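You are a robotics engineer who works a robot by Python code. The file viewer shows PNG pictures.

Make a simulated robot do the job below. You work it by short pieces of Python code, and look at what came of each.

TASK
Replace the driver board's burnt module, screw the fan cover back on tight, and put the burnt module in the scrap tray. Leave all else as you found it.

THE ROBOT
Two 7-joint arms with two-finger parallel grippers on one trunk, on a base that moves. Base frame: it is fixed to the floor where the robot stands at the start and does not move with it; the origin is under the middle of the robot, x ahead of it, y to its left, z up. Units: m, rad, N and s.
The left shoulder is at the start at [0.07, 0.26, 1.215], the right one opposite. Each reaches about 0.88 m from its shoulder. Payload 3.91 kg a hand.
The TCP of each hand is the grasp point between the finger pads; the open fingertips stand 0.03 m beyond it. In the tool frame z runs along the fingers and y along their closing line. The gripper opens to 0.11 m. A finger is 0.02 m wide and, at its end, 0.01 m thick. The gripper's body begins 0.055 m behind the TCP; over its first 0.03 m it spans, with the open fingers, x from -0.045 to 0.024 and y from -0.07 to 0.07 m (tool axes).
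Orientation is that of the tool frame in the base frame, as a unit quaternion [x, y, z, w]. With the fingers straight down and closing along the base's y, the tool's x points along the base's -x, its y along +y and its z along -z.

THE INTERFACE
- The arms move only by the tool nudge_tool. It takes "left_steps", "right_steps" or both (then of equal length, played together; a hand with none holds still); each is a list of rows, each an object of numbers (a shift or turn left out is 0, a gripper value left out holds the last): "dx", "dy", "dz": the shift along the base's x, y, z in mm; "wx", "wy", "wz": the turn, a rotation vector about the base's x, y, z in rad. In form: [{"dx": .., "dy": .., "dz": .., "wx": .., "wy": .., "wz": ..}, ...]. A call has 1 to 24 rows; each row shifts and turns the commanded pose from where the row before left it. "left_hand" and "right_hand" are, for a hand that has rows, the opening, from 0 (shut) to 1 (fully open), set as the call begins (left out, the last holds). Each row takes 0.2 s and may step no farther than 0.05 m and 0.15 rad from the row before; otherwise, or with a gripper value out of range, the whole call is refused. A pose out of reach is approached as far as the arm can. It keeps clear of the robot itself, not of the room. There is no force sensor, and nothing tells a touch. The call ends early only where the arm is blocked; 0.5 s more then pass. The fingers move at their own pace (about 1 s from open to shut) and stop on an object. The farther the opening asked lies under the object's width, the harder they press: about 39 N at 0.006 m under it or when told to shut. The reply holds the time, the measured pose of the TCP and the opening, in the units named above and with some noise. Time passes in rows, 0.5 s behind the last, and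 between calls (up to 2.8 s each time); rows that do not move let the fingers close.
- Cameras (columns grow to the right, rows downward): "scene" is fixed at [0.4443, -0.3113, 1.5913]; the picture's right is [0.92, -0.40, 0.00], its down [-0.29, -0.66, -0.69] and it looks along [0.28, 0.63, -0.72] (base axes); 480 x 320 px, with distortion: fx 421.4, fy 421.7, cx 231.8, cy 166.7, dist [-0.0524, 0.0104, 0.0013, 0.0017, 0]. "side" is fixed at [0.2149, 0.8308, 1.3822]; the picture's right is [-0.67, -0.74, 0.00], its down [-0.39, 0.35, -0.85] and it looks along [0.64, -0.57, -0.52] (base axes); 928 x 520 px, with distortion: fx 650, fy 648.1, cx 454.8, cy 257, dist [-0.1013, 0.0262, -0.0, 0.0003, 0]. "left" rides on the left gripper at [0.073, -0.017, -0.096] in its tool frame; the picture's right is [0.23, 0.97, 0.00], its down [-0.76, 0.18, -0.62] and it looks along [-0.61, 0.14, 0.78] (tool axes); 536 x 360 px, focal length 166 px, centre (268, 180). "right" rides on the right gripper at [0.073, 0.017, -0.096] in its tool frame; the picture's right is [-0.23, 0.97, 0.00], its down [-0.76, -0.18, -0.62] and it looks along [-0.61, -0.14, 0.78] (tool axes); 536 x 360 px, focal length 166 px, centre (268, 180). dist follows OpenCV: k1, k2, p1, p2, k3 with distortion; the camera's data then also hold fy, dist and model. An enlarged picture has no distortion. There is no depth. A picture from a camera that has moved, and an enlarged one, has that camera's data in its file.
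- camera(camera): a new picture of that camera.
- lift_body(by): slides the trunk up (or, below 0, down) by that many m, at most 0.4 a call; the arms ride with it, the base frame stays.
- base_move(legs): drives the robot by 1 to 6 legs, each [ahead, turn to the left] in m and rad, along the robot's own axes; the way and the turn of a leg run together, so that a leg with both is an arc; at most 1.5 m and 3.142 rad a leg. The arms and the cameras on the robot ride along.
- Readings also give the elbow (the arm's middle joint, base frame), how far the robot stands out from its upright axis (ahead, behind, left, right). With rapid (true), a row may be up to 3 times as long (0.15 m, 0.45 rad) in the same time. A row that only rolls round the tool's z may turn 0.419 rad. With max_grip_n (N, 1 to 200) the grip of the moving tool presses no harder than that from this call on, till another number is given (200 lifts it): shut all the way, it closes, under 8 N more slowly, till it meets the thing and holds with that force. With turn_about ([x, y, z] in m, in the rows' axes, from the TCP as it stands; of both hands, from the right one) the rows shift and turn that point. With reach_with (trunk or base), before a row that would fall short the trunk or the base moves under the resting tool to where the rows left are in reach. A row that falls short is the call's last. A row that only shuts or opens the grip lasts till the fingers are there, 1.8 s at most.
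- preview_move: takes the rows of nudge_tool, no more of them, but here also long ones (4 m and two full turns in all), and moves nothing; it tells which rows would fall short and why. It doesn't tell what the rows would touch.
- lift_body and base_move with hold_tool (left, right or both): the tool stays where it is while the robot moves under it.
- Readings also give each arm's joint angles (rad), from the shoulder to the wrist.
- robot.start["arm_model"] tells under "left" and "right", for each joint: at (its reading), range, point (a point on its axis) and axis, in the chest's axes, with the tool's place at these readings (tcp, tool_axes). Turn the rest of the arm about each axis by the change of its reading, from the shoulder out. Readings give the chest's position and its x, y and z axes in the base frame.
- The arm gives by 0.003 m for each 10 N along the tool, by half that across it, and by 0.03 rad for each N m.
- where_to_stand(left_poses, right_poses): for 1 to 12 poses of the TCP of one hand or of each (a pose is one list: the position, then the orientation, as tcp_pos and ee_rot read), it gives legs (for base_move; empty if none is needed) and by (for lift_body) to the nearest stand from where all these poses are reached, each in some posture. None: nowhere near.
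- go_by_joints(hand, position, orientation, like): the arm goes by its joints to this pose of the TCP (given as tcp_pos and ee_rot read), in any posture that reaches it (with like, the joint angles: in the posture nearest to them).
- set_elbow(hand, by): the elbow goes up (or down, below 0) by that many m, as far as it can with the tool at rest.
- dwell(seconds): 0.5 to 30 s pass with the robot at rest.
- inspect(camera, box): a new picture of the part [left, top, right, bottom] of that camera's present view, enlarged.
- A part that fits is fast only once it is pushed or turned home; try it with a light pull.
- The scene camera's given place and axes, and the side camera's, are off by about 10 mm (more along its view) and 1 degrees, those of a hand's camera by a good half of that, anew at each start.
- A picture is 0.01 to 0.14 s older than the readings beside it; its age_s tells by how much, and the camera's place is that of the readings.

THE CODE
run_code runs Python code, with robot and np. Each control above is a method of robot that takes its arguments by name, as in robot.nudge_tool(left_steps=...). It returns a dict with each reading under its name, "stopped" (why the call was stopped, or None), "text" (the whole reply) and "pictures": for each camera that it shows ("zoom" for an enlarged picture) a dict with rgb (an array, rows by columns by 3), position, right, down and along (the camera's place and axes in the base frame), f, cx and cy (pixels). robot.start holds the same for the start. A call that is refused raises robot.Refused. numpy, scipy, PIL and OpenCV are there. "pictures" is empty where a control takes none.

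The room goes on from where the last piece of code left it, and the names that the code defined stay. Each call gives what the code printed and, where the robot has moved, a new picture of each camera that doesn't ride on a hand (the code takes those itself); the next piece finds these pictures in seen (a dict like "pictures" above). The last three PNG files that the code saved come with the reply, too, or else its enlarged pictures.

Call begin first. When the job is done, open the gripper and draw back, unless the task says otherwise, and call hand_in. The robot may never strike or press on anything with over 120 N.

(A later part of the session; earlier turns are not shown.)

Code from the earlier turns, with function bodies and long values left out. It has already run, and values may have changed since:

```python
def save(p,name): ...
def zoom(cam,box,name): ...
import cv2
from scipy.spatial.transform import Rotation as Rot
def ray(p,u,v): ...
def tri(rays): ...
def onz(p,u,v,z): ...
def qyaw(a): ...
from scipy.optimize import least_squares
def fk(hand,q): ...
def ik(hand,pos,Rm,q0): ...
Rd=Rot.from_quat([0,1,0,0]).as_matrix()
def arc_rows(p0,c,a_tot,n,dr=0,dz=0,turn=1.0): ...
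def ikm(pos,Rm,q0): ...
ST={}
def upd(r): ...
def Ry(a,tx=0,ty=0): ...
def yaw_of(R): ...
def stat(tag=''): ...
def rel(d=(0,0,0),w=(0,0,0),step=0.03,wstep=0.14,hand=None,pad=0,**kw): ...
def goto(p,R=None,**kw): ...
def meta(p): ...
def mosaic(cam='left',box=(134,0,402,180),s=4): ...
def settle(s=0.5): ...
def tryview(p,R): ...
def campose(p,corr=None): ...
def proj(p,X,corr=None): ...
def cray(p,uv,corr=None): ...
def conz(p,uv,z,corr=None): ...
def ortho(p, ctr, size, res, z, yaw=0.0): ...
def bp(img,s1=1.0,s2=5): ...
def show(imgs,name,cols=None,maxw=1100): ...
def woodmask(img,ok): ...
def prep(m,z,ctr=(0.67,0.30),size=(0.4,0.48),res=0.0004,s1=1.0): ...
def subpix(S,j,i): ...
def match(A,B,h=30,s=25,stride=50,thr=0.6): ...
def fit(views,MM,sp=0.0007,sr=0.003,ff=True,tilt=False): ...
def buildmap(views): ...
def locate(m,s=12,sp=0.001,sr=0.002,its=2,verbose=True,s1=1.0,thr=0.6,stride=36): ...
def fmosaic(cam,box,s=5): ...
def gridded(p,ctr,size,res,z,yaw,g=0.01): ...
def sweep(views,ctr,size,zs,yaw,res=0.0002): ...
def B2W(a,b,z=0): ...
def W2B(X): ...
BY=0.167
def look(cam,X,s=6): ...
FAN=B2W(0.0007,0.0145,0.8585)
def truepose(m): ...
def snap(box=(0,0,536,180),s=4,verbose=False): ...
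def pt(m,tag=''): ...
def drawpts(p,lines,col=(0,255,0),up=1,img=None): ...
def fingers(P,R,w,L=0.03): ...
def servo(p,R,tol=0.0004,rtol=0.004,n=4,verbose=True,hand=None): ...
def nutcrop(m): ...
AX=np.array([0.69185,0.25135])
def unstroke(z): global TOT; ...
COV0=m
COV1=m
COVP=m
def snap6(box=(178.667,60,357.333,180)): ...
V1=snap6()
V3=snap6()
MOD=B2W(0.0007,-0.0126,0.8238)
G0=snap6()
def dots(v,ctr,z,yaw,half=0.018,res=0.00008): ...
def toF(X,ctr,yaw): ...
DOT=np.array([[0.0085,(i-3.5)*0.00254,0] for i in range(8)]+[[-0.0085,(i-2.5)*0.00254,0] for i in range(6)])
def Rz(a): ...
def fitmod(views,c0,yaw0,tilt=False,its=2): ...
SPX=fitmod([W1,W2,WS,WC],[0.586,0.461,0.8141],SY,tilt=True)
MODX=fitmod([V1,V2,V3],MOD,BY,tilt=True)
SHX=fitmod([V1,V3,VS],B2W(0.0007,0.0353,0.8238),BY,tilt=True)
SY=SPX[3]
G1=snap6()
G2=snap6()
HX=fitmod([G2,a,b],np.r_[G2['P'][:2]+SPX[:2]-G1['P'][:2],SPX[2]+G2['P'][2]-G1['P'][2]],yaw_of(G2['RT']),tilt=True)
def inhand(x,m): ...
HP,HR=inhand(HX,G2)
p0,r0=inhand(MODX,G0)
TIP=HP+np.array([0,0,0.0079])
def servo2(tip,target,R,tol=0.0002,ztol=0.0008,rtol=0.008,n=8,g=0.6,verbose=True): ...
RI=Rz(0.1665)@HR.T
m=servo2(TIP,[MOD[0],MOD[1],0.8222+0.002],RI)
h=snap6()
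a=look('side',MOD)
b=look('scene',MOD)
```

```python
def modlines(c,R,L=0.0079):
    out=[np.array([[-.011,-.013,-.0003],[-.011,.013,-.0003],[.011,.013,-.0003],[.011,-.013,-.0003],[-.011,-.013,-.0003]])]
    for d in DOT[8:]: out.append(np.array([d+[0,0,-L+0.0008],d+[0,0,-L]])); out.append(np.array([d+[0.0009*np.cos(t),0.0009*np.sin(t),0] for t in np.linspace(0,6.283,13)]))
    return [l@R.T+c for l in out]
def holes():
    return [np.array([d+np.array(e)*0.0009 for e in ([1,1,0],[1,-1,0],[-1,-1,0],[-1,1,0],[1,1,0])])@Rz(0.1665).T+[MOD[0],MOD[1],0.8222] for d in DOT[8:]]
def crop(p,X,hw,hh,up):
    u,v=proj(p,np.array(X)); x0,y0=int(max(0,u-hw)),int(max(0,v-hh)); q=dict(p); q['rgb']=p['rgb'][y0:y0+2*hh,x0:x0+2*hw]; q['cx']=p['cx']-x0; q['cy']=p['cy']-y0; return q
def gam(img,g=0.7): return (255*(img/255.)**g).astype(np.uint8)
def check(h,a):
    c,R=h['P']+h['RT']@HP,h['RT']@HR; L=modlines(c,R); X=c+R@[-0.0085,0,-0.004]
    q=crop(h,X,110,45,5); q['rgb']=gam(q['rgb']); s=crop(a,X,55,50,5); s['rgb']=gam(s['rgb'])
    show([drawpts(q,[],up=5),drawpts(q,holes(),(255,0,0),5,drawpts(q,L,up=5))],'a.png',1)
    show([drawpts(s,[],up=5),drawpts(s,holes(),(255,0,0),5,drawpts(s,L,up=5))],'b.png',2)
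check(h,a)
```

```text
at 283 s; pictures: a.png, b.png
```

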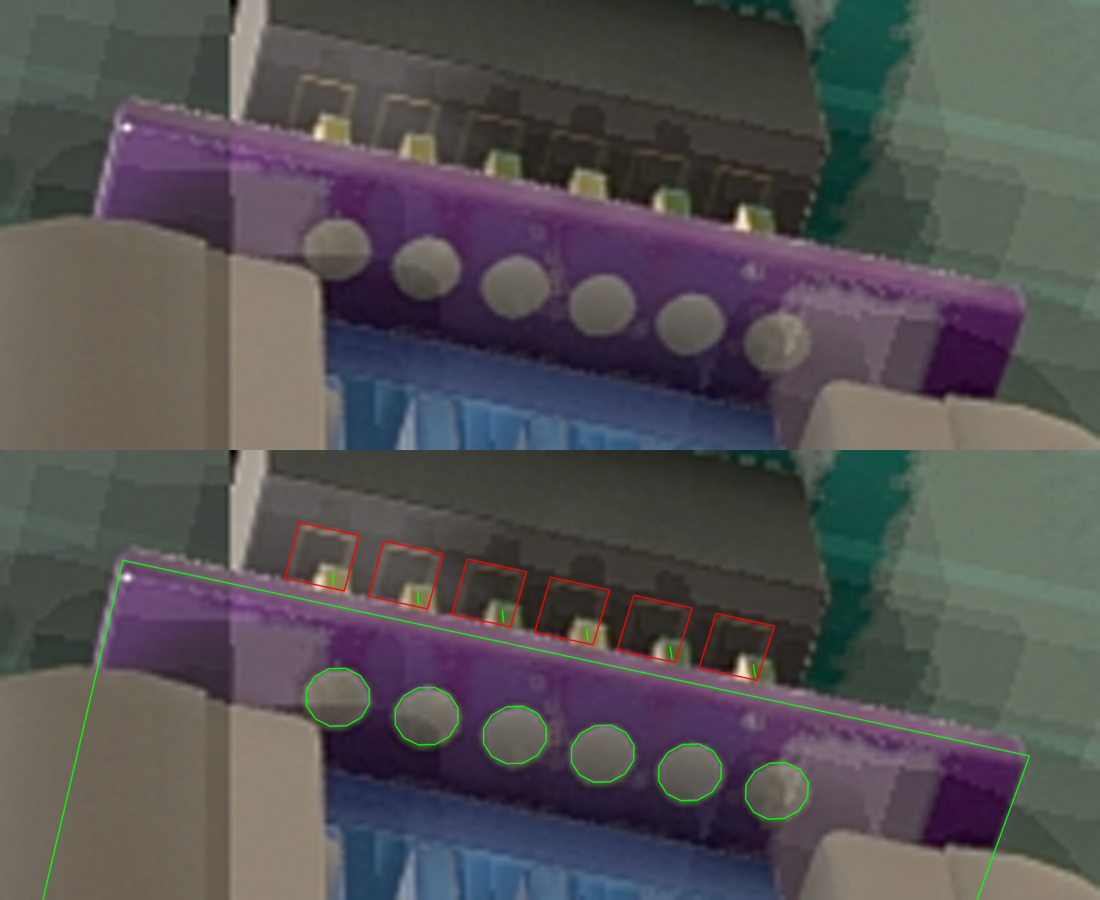

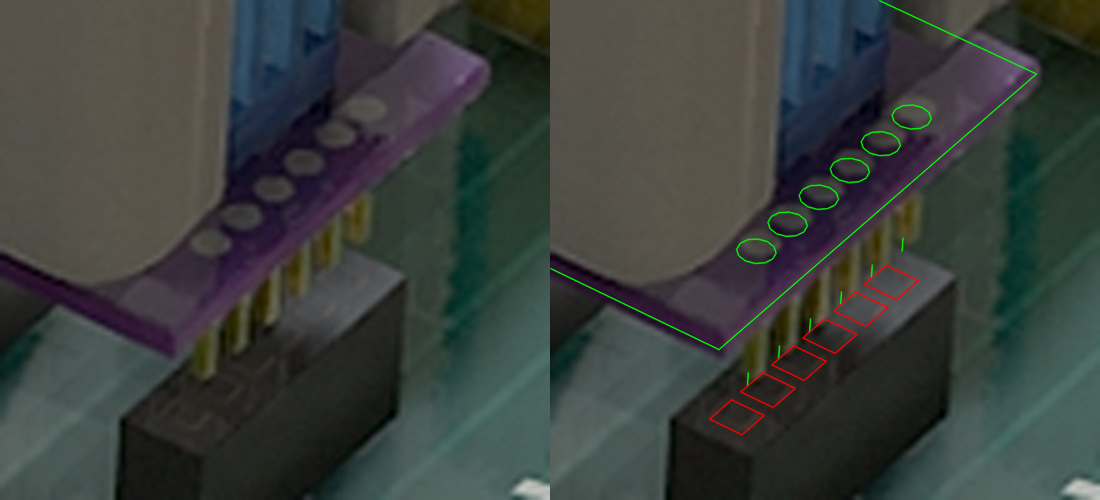

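```python
c,R=h['P']+h['RT']@HP,h['RT']@HR; Xm=(DOT[8:]@R.T+c).mean(0)
Xn,e=tri([cray(h,proj(h,Xm)),cray(a,proj(a,Xm)+[1.0,-1.8])]); print((Xn-Xm)*1e3,e)
HP=HP+h['RT'].T@(Xn-Xm); TIP=HP+np.array([0,0,0.0079]); print(HP)
ZS=0.8223
def tiperr(m): return np.array([MOD[0],MOD[1],ZS])-(m['P']+m['RT']@TIP)
m=snap(); print(tiperr(m)*1e3)
for i in range(16):
    e=tiperr(m); lat=np.linalg.norm(e[:2]); gap=-e[2]
    if gap<0.0009 and lat<0.0003: break
    dz=-0.0005 if gap>0.0012 else (0.0003 if gap<0.0003 else 0)
    rel((e[0]*0.4,e[1]*0.4,dz),pad=2); m=snap(); print(i,np.round(tiperr(m)*1e3,2),np.round(Rot.from_matrix(RI@m['RT'].T).as_rotvec()*1e3,1))
h=snap6(); a=look('side',MOD); check(h,a)
```

```text
[-0.1969 -0.1273  0.5436] [np.float64(3.994295043863923e-05), np.float64(3.994295043838002e-05)]
[ 0.0001 -0.      0.0327]
[ 0.8017  0.1218 -2.6546]
0 [ 0.37 -0.39 -1.98] [ 0.4 -0.9 -0.1]
1 [ 0.12 -0.32 -1.  ] [ 0.2 -0.5 -0.2]
2 [ 0.12 -0.32 -0.99] [ 0.3 -0.3 -0.1]
3 [ 0.12 -0.32 -0.99] [ 0.4 -0.4 -0.1]
4 [ 0.07 -0.31 -1.87] [ 0.5 -1.  -0.1]
5 [ 0.11 -0.36 -0.87] [ 0.4 -1.5 -0.2]
6 [ 0.12 -0.37 -0.86] [ 0.3 -1.4 -0.1]
7 [-0.12  0.97 -0.83] [-0.  -2.4 -0.2]
8 [ 0.07 -0.04 -0.91] [ 1.3 -0.4  0.1]
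9 [ 0.06 -0.04 -0.89] [ 0.4 -1.2 -0.2]
at 290 s; pictures: scene, side, a.png, b.png
```

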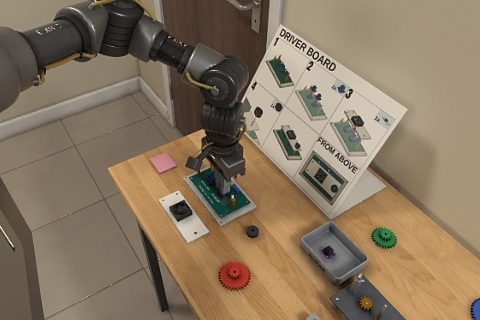

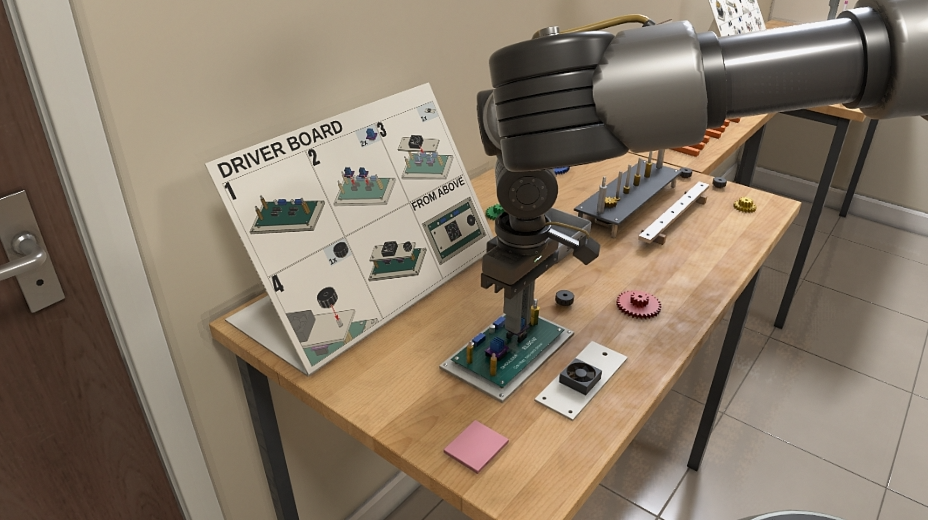

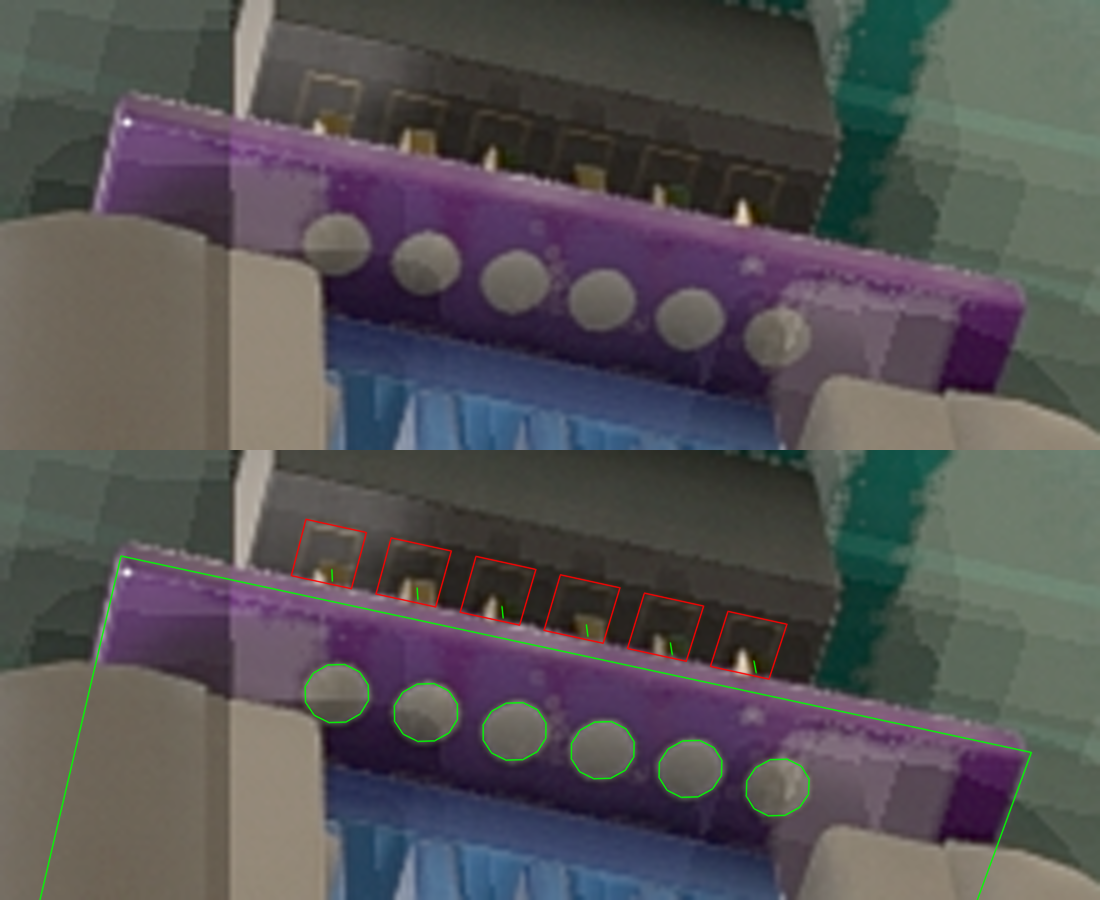

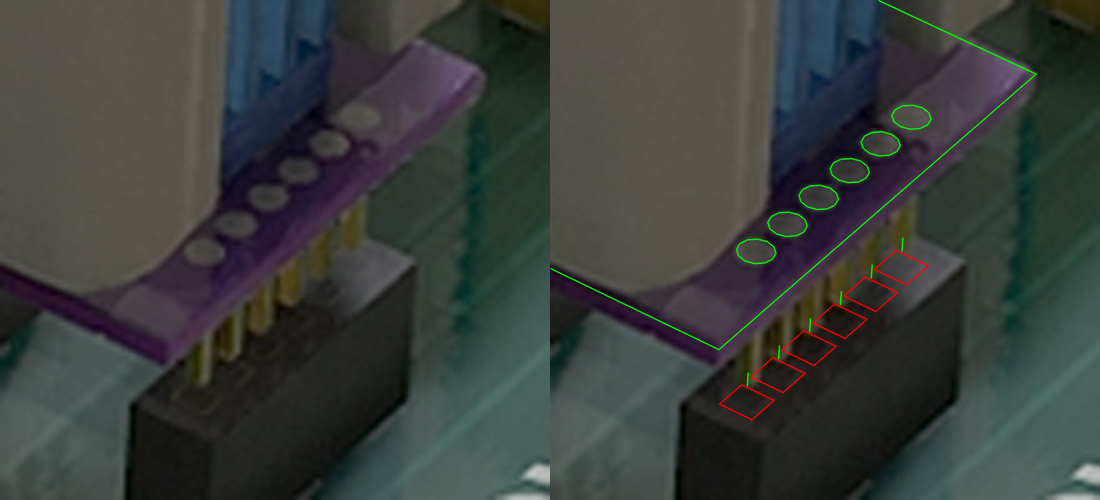

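```python
cmd=0
for i in range(6):
    rel((0,0,-0.001),pad=1); cmd+=1; m=snap(); e=tiperr(m); print(cmd,np.round(e*1e3,2),np.round(Rot.from_matrix(RI@m['RT'].T).as_rotvec()*1e3,1))
    if e[2]<0.0005 and cmd>=3: break
h=snap6(); a=look('side',MOD); check(h,a)
```

```text
1 [ 0.05  0.04 -0.3 ] [ 0.5 -1.1 -0.2]
2 [0.08 0.04 0.1 ] [ 0.8  1.8 -0. ]
3 [ 0.09 -0.1   0.95] [ 0.7  2.8 -0.3]
4 [ 0.09 -0.12  1.27] [ 0.2  0.7 -0.5]
5 [ 0.09 -0.12  1.34] [-0.1  0.4 -0.5]
6 [ 0.07 -0.04  2.28] [-0.3  0.2 -0.5]
at 294 s; pictures: scene, side, a.png, b.png
```

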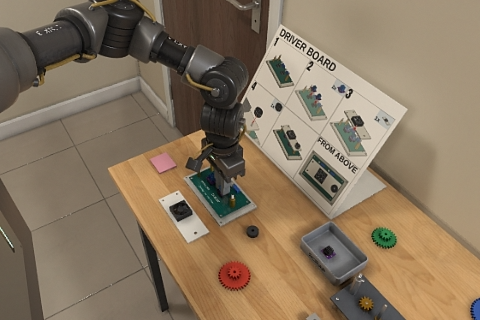

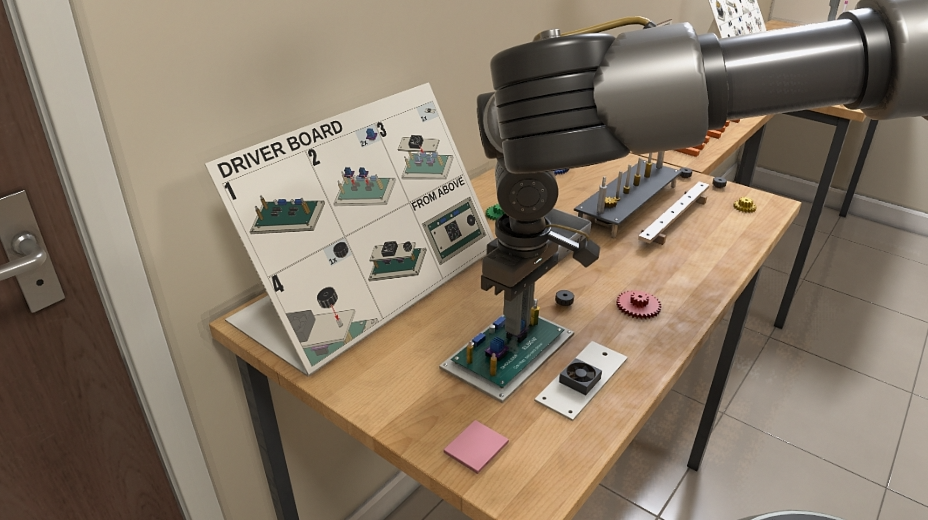

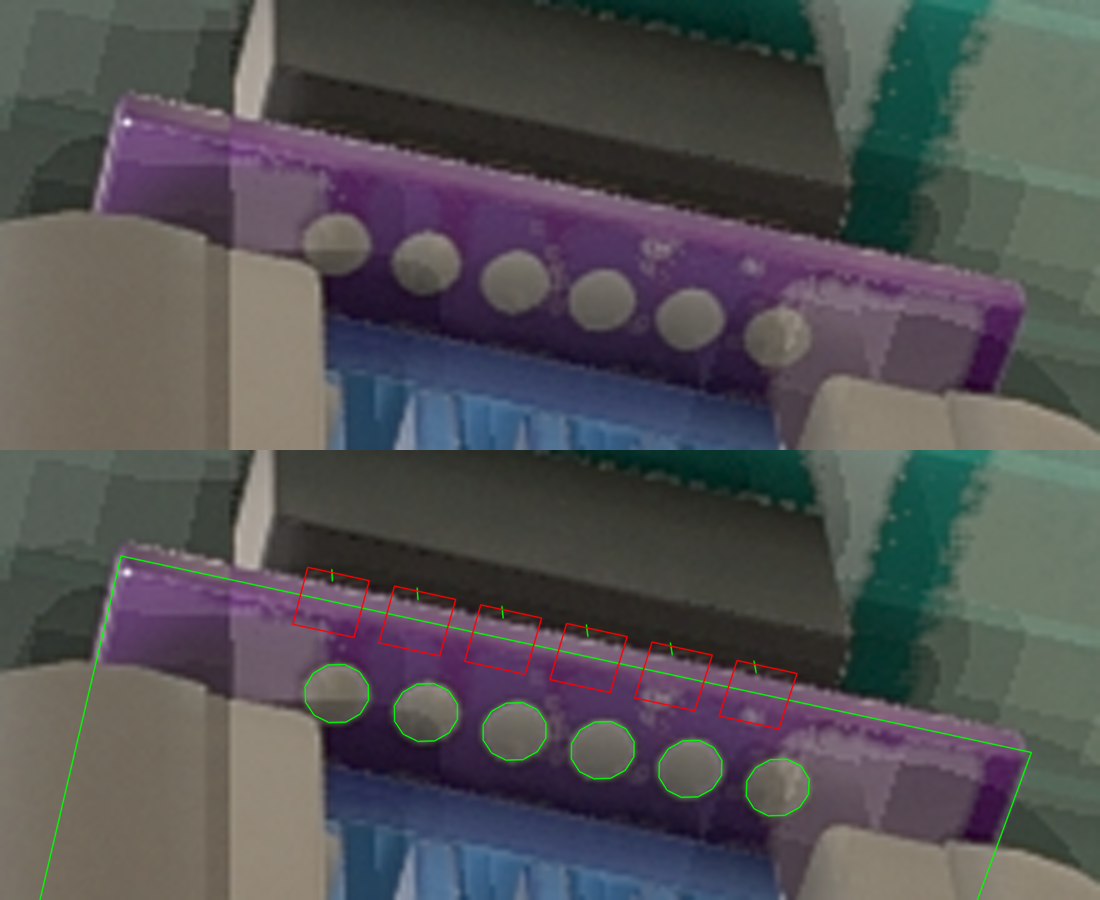

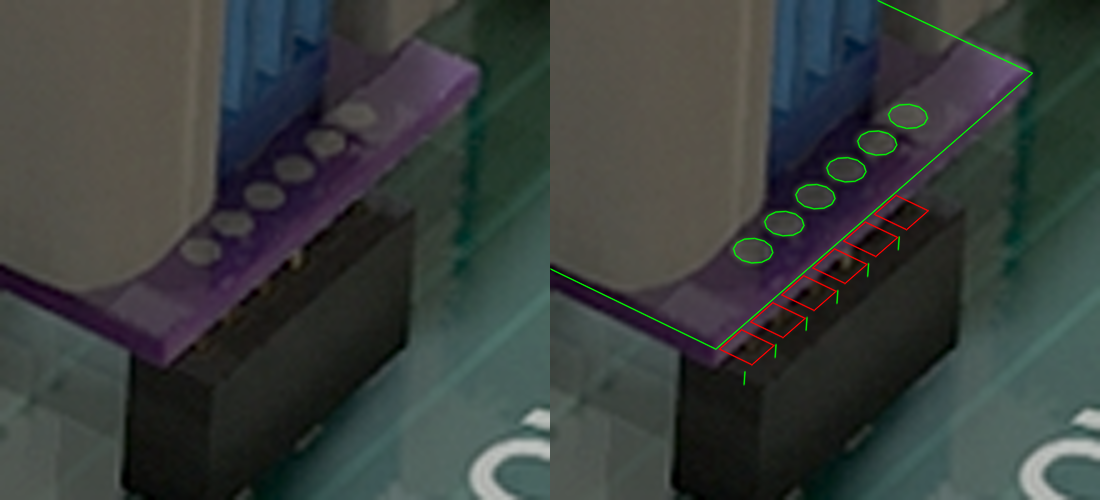

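```python
prev=e[2]; stall=0
for i in range(12):
    rel((0,0,-0.001),pad=1); cmd+=1; m=snap(); e=tiperr(m); lag=cmd-0.89-e[2]*1e3
    print(cmd,np.round(e*1e3,2),'lag %.1f'%lag,np.round(Rot.from_matrix(RI@m['RT'].T).as_rotvec()*1e3,1))
    stall=stall+1 if e[2]-prev<0.0001 else 0; prev=e[2]
    if lag>9 or (e[2]>0.0058 and stall>=3) or ST['r']['stopped']: break
h=snap6(); a=look('side',MOD); check(h,a); print(h['P']+h['RT']@HP)
```

```text
7 [ 0.07 -0.02  2.47] lag 3.6 [-0.6  0.5 -0.4]
8 [0.07 0.04 3.02] lag 4.1 [-0.7  1.6 -0.4]
9 [0.06 0.05 3.64] lag 4.5 [ 0.2  3.8 -0.8]
10 [0.05 0.08 4.91] lag 4.2 [ 0.8  2.7 -0.6]
11 [0.04 0.11 6.17] lag 3.9 [-0.1  1.3 -0.6]
12 [0.04 0.12 6.2 ] lag 4.9 [-1.4  2.8 -0.6]
13 [0.05 0.11 6.21] lag 5.9 [-1.7  3.2 -0.6]
14 [0.04 0.11 6.23] lag 6.9 [-2.8  1.6 -0.6]
[0.6848 0.2926 0.824 ]
at 298 s; pictures: scene, side, a.png, b.png
```

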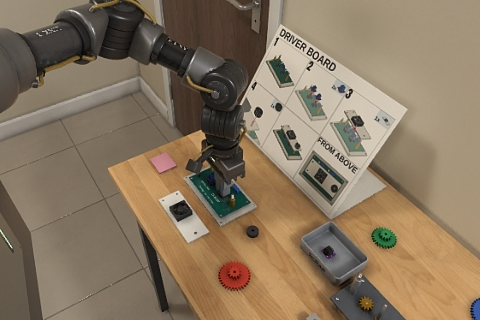

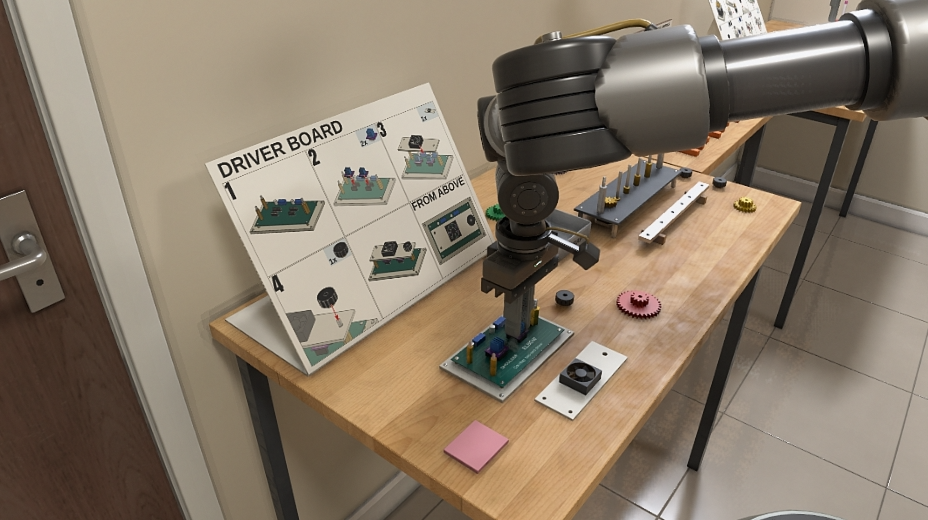

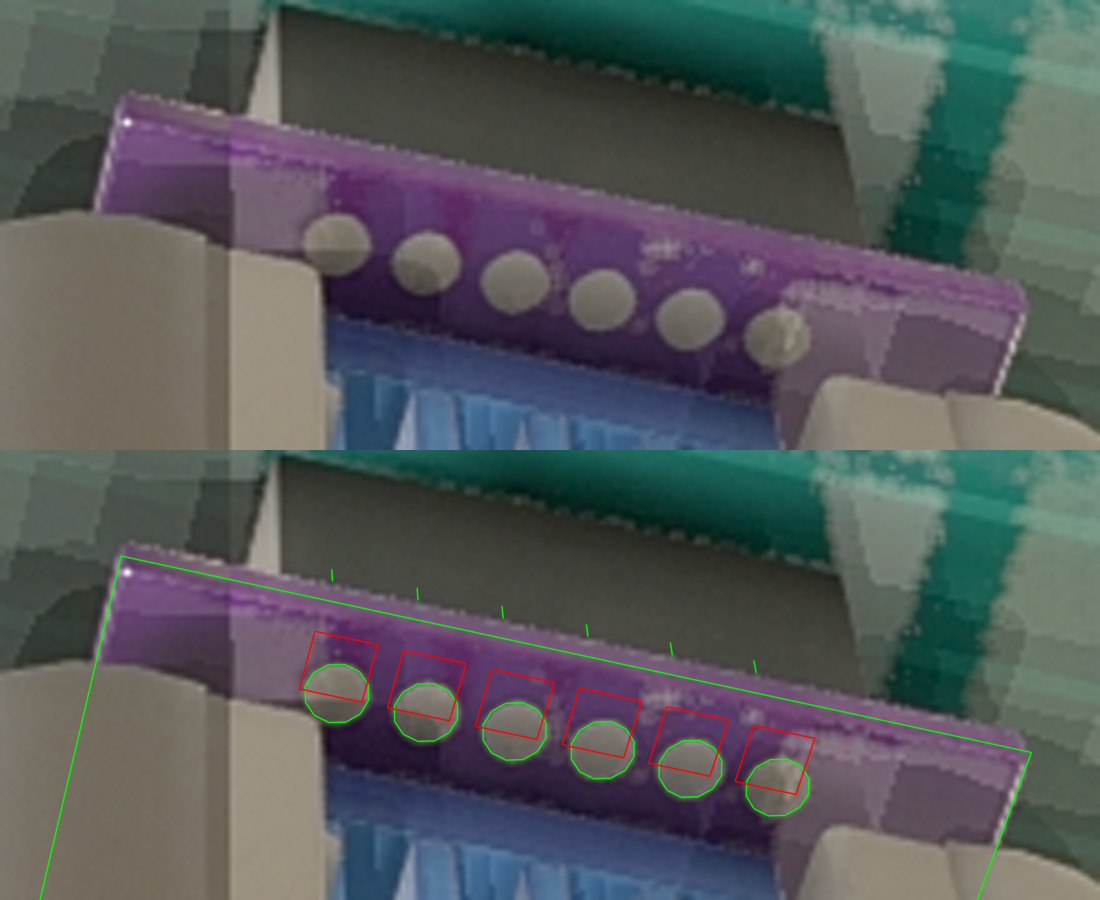

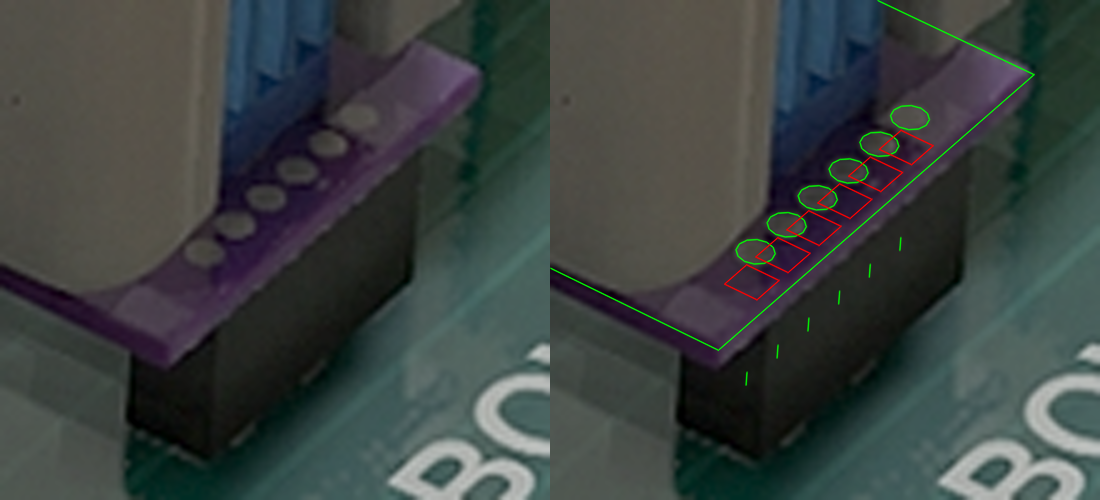

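```python
rel((0,0,0.007),step=0.002,pad=1); m=snap(); print('eased',np.round(tiperr(m)*1e3,2))
rel((0,0,0.0013),pad=2); m=snap(); print('light pull',np.round(tiperr(m)*1e3,2))
rel((0,0,-0.0055),step=0.002,pad=1); m=snap(); print('pressed',np.round(tiperr(m)*1e3,2))
rel((0,0,0.0042),step=0.002,pad=1)
rel(hand=0.24,pad=4); m=snap(); pt(m,'open')
rel((0,0,0.048),step=0.012)
p=B2W(0.03,0.0); goto([p[0],p[1],0.905],hand=0.9); settle()
N1=snap6(); NS=look('side',B2W(0,0.005,0.825)); NC=look('scene',B2W(0,0.005,0.825))
print('new'); fitmod([N1,NS,NC],MODX[:3],BY,tilt=True); print('shoulder'); fitmod([N1,NS,NC],SHX[:3],BY,tilt=True)
save(N1,'a.png'); save(NS,'b.png')
```

```text
eased [0.05 0.11 6.22]
light pull [0.05 0.11 6.17]
pressed [0.04 0.12 6.16]
open true p [0.6856 0.2939 0.8566] yaw 0.1673 z [-0.0065 -0.0067 -1.    ] | read-true mm [-0.09  0.55  0.45] w 0.0267
new
fit [0.6848 0.2926 0.8239 0.1683 0.0009 0.004 ] n [7, 7, 8] rms mm 0.053
shoulder
fit [0.6768 0.3399 0.8241 0.1663 0.0003 0.0016] n [8, 8, 8] rms mm 0.019
at 306 s; pictures: scene, side, a.png, b.png
```

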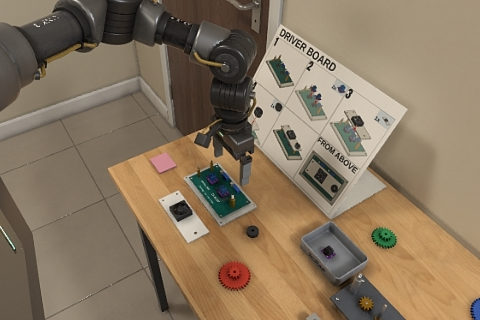

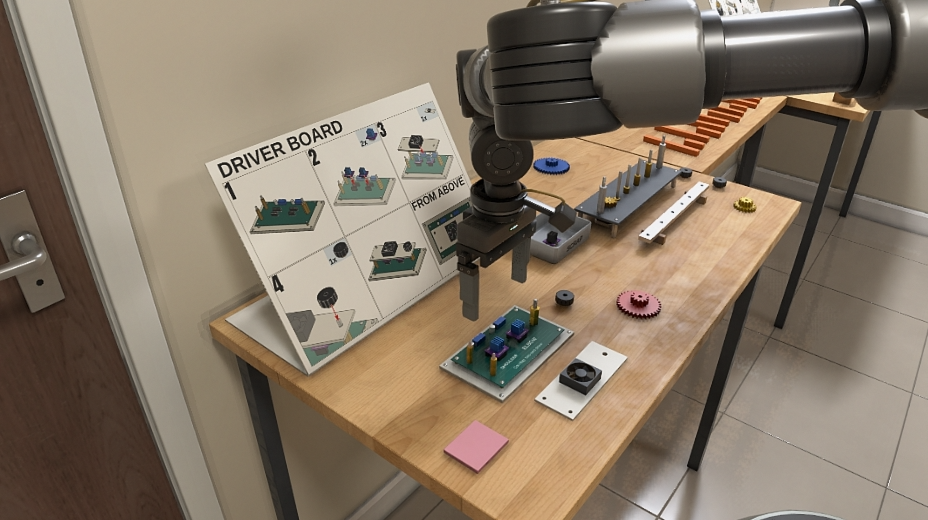

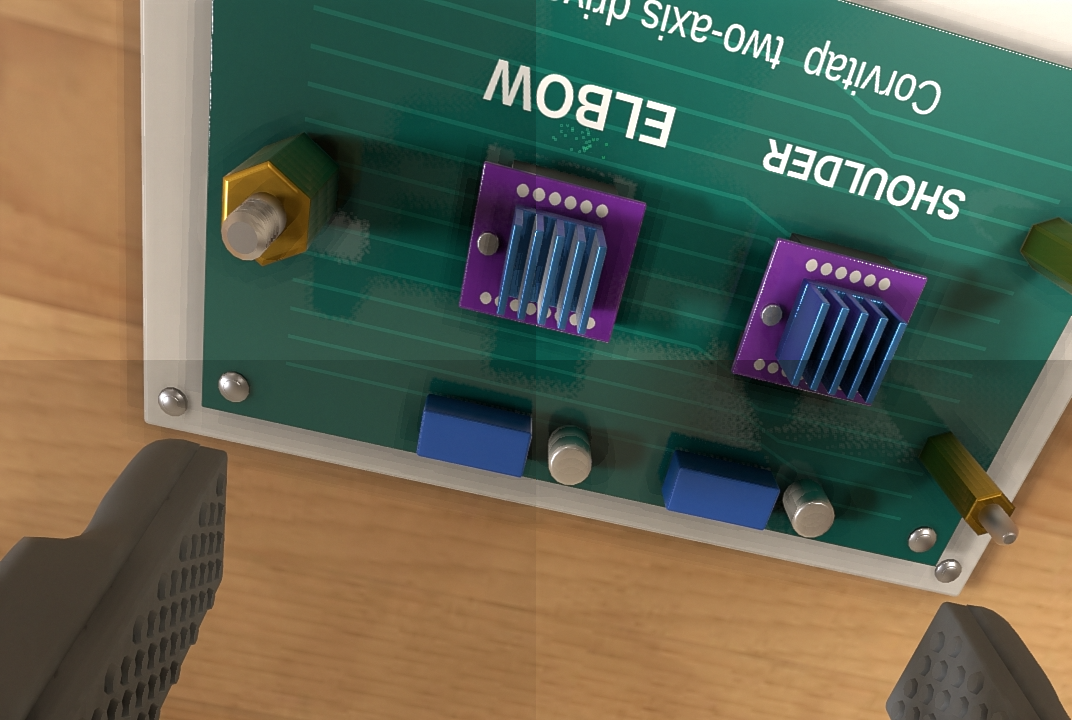

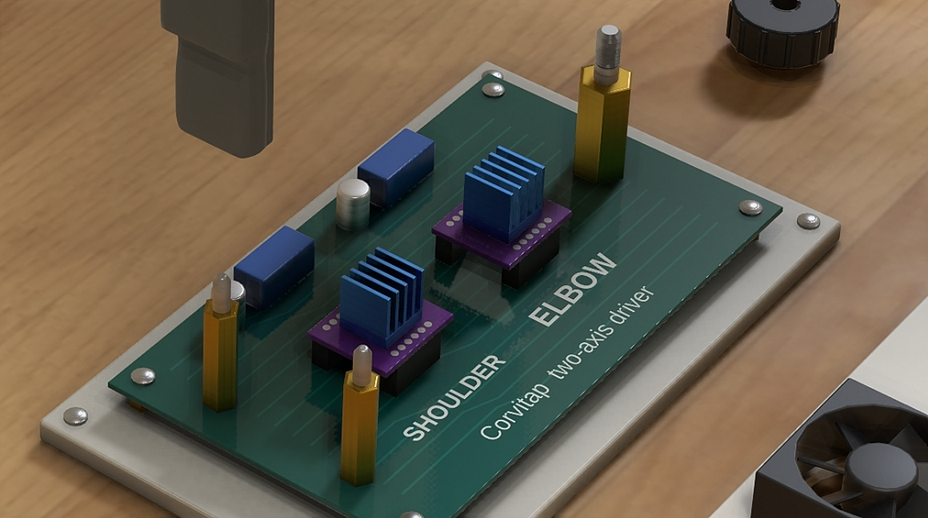

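```python
goto([COVP['P'][0],COVP['P'][1],0.905],Ry(0.1645),step=0.025,hand=0.52)
goto([COVP['P'][0],COVP['P'][1],0.865],Ry(0.1645),step=0.015)
m=servo2(np.zeros(3),[COVP['P'][0],COVP['P'][1],0.862],Ry(0.1645),tol=0.001,n=2)
m=servo2(np.zeros(3),[COVP['P'][0],COVP['P'][1],0.8368],Ry(0.1645),tol=0.0005,ztol=0.0006,n=5); pt(m)
rel(hand=0.0,pad=6,max_grip_n=25); K0=snap(); pt(K0,'grip')
rel((0,0,0.01),step=0.004,pad=1); K1=snap(); pt(K1,'lift')
show([COV1['rgb'][330:720,700:1600],K1['rgb'][330:720,700:1600]],'a.png',1)
P1=B2W(0.0197,0.0695);P2=B2W(-0.0183,0.0695)
show([gridded(v,P,(0.016,0.016),0.00006,z,BY,0.002) for P,z in ((P1,0.851),(P2,0.851),(AX,0.855)) for v in (N1['wide'],V3['wide'],V1['wide'],NS)],'b.png',4)
```

```text
err mm [-0.37 -0.97 -1.28] mrad [-4.5 -0.3  7.5]
  err mm [-0.52  0.19 -0.33] mrad [-4.   1.1  7.1]
  err mm [-0.55  0.27 -0.25] mrad [-4.2  1.  -1.7]
  err mm [ -0.56   0.26 -25.46] mrad [-4.1  0.8 -1.7]
  err mm [ 0.76  1.36 -1.19] mrad [-4.2  0.2 -1.3]
  err mm [ 0.18  0.5  -1.29] mrad [-4.   1.  -1.5]
  err mm [ 0.1   0.5  -0.13] mrad [-4.1  0.7 -1.6]
  err mm [ 0.07  0.56 -0.17] mrad [-4.1  0.8 -1.6]
  err mm [ 0.05  0.55 -0.17] mrad [-4.1  0.8 -1.6]
 true p [0.5768 0.286  0.837 ] yaw 0.1661 z [ 0.0008  0.0041 -1.    ] | read-true mm [0.25 0.28 0.53] w 0.0574
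grip true p [0.5771 0.2868 0.8368] yaw 0.1663 z [-0.0002  0.0042 -1.    ] | read-true mm [ 0.24  0.47 -0.25] w 0.0392
lift true p [0.577  0.2872 0.8469] yaw 0.1669 z [ 0.0002  0.0045 -1.    ] | read-true mm [-0.16 -0.23  0.03] w 0.0392
at 318 s; pictures: scene, side, a.png, b.png
```

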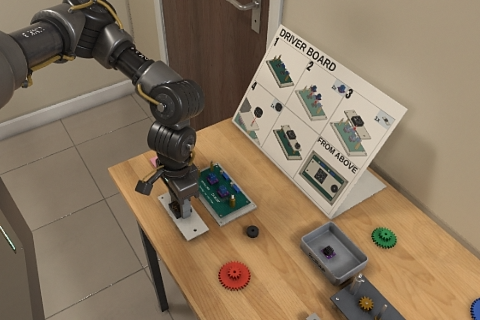

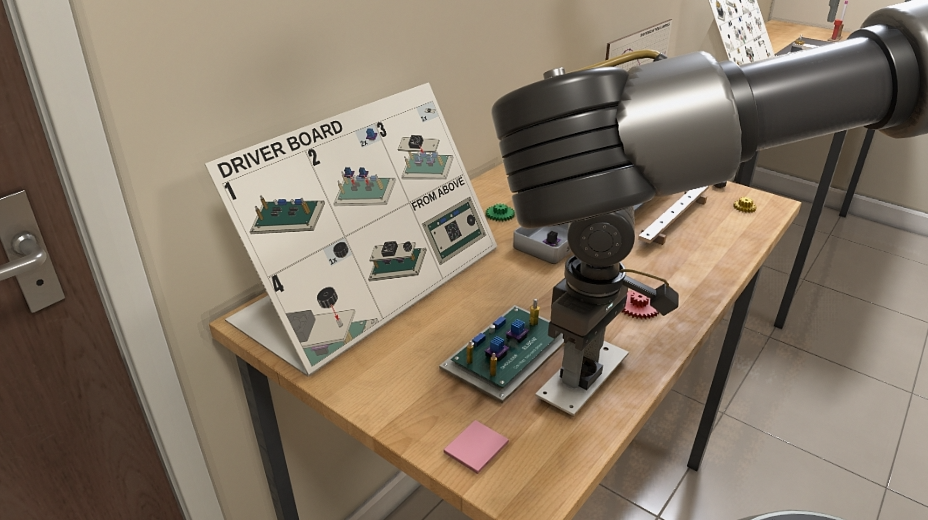

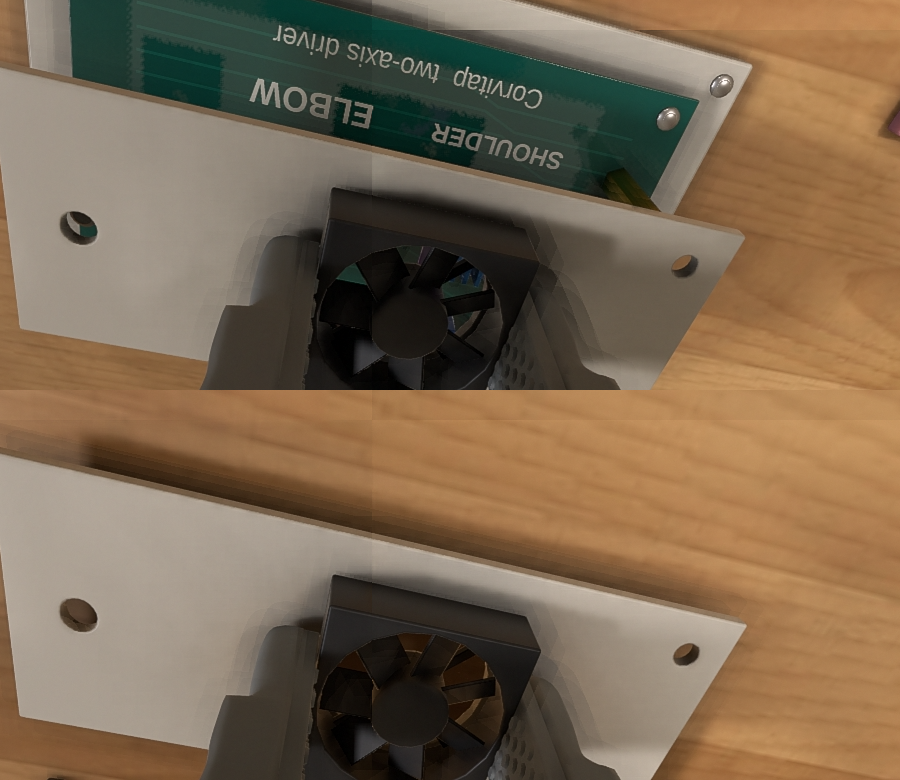

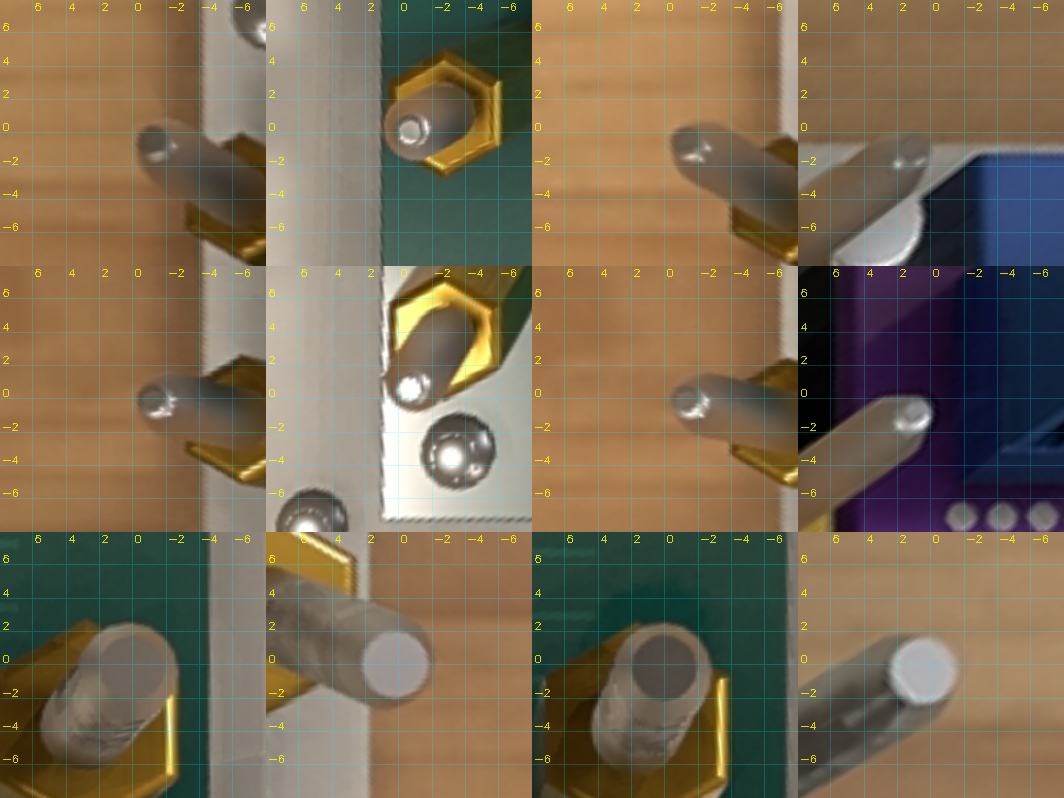

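```python
PIN=[B2W(0.0195,0.0691,0.8495),B2W(-0.0182,0.0691,0.8495),np.r_[AX,0.8547]]
def circfit(v,c0,r0,z,res=0.00005,sign=1):
    c=np.array(c0[:2],float)
    for it in range(3):
        th=np.linspace(0,2*np.pi,48,endpoint=False); rr=np.arange(r0-0.001,r0+0.001,res)
        X=np.stack([c[0]+np.outer(np.cos(th),rr),c[1]+np.outer(np.sin(th),rr),np.full((len(th),len(rr)),z)],-1)
        uv=(proj(v,X)-0.5).astype(np.float32); g=cv2.remap(v['rgb'].astype(np.float32),uv[...,0],uv[...,1],cv2.INTER_CUBIC)
        g=cv2.GaussianBlur(g,(7,1),2); d=np.linalg.norm(np.diff(g,axis=1),axis=-1); j=d.argmax(1); P=X[np.arange(len(th)),j,:2]
        s=least_squares(lambda x:(np.linalg.norm(P-x[:2],axis=1)-x[2])*1e3,np.r_[c,r0],loss='cauchy',f_scale=0.1,x_scale=1e-3); c=s.x[:2]
    return np.r_[c,z],s.x[2],np.median(np.abs(s.fun))
def holes_in_tool(v):
    out=[]
    for uv,r0 in (((700+685,330+265),0.0028),((700+78,330+226),0.0038)):
        o,d=cray(v,uv); n=v['RT'][:,2]; X=o+d*((v['P']+n*0.0328-o)@n)/(d@n)
        c,r,e=circfit(v,X,r0,X[2]); out.append(v['RT'].T@(c-v['P'])); print('  r %.2f e %.2f'%(r*1e3,e),np.round(out[-1]*1e3,2))
    return np.array(out)
H0=holes_in_tool(COV1); H1=holes_in_tool(K1)
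print('pins in tool at the first grip',[np.round(COV0['RT'].T@(np.r_[p[:2],0.8445]-COV0['P'])*1e3,2) for p in PIN])
print('spacing holes',np.linalg.norm(H1[0]-H1[1]),'pins',np.linalg.norm(PIN[1][:2]-PIN[2][:2]))
def cover_target(H):
    v=PIN[1][:2]-PIN[2][:2]; u=(Rd@(H[0]-H[1]))[:2]; yaw=np.arctan2(v[1],v[0])-np.arctan2(u[1],u[0])
    R=Rz(yaw-yaw_of(K0['RT']))@K0['RT']; mid=H.mean(0); tgt=(PIN[1][:2]+PIN[2][:2])/2
    return R,mid,tgt
RC,HM,TG=cover_target(H1); print(yaw_of(RC),TG-(RC@HM)[:2],COV0['P'])
rel((0,0,0.062),step=0.015)
goto(np.r_[TG-(RC@HM)[:2],0.908],RC,step=0.02); goto(np.r_[TG-(RC@HM)[:2],0.897],step=0.006)
m=servo2(HM,np.r_[TG,0.8547+0.0037+0.002],RC,tol=0.0004,rtol=0.007,n=8); pt(m); H2=holes_in_tool(m)
save(look('side',FAN),'a.png')
```

```text
r 2.66 e 0.05 [19.72 55.55 32.8 ]
  r 3.62 e 0.03 [ -0.02 -68.15  32.8 ]
  r 2.61 e 0.02 [20.16 55.69 32.8 ]
  r 3.63 e 0.03 [  0.62 -68.13  32.8 ]
pins in tool at the first grip [array([-18.25,  55.27,  32.94]), array([19.45, 55.16, 32.9 ]), array([  0.09, -68.43,  32.48])]
spacing holes 0.12535044690642982 pins 0.12509152465990112
0.1629542438917562 [0.6815 0.3184] [0.6807 0.3188 0.8772]
  err mm [ 0.73 -1.49 -4.07] mrad [-0.7  0.2 -2.9]
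  err mm [-0.   -0.13  0.33] mrad [-0.2  0.6 -3.6]
 true p [0.6814 0.3186 0.8929] yaw 0.1665 z [ 0.0004  0.0044 -1.    ] | read-true mm [-1.11  1.03 -0.21] w 0.0392
  r 2.64 e 0.04 [20.17 55.62 32.8 ]
  r 3.63 e 0.03 [  0.67 -68.14  32.8 ]
at 323 s; pictures: scene, side, a.png
```

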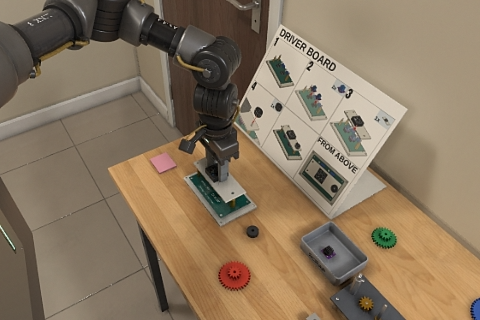

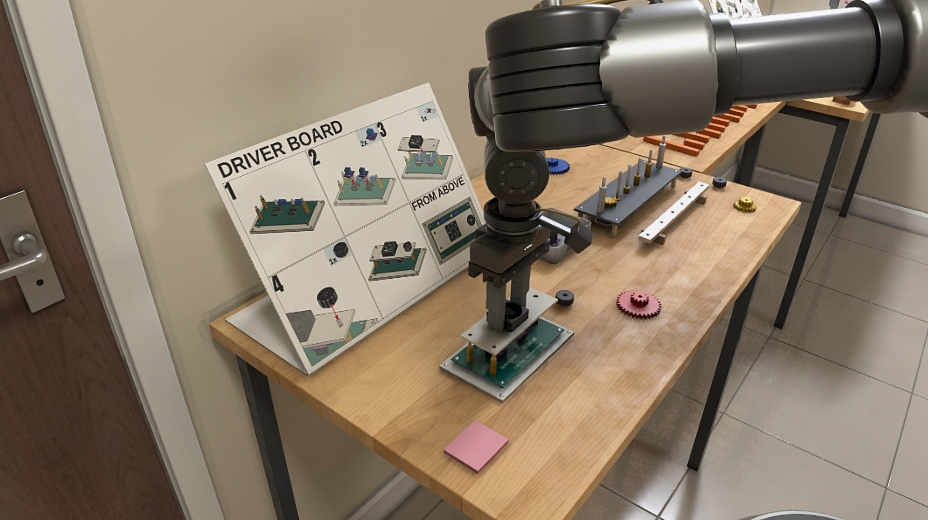

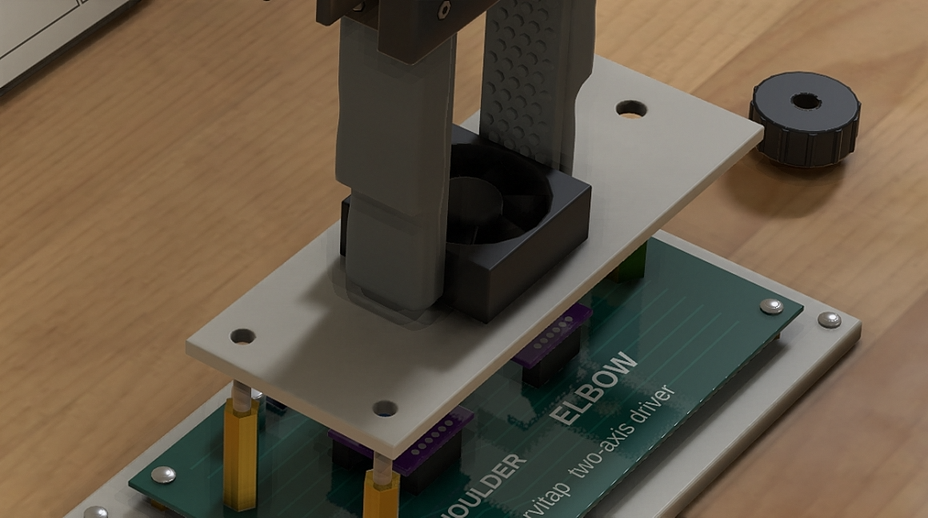

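```python
def coverr(m):
    X=H2@m['RT'].T+m['P']; return np.array([PIN[1][:2]-X[0,:2],PIN[2][:2]-X[1,:2]]),X[:,2]
lagc=0
for i in range(18):
    e,z=coverr(m); em=e.mean(0)
    rel((em[0]*0.5,em[1]*0.5,-0.0015),pad=1); m=snap(); e,z2=coverr(m); print(i,np.round(e.ravel()*1e3,2),z2)
    lagc=lagc+1 if z.mean()-z2.mean()<0.0003 else 0
    if lagc>=2 or ST['r']['stopped']: break
show([m['rgb'][330:720,700:1600]],'a.png'); save(look('side',FAN),'b.png')
```

```text
0 [ 0.38  0.83 -0.09  0.89] [0.8583 0.8578]
1 [-0.29 -0.01 -0.71  0.06] [0.8579 0.8574]
2 [-0.36  0.04 -0.79  0.11] [0.8555 0.855 ]
3 [ 0.47 -0.43  0.02 -0.38] [0.8542 0.8537]
4 [ 0.26 -0.41 -0.18 -0.35] [0.8528 0.8523]
5 [0.58 0.36 0.4  0.51] [0.8519 0.8513]
6 [0.61 0.1  0.21 0.18] [0.8507 0.8501]
7 [0.52 0.14 0.08 0.2 ] [0.8493 0.8487]
8 [ 0.32  0.16 -0.14  0.21] [0.8478 0.8473]
9 [ 0.45 -0.34  0.12 -0.24] [0.8455 0.8452]
10 [ 0.45 -0.3   0.   -0.24] [0.8445 0.8441]
11 [ 0.39 -0.17 -0.1  -0.13] [0.8445 0.8441]
12 [ 0.35 -0.03 -0.17  0.  ] [0.8445 0.8441]
at 329 s; pictures: scene, side, a.png, b.png
```

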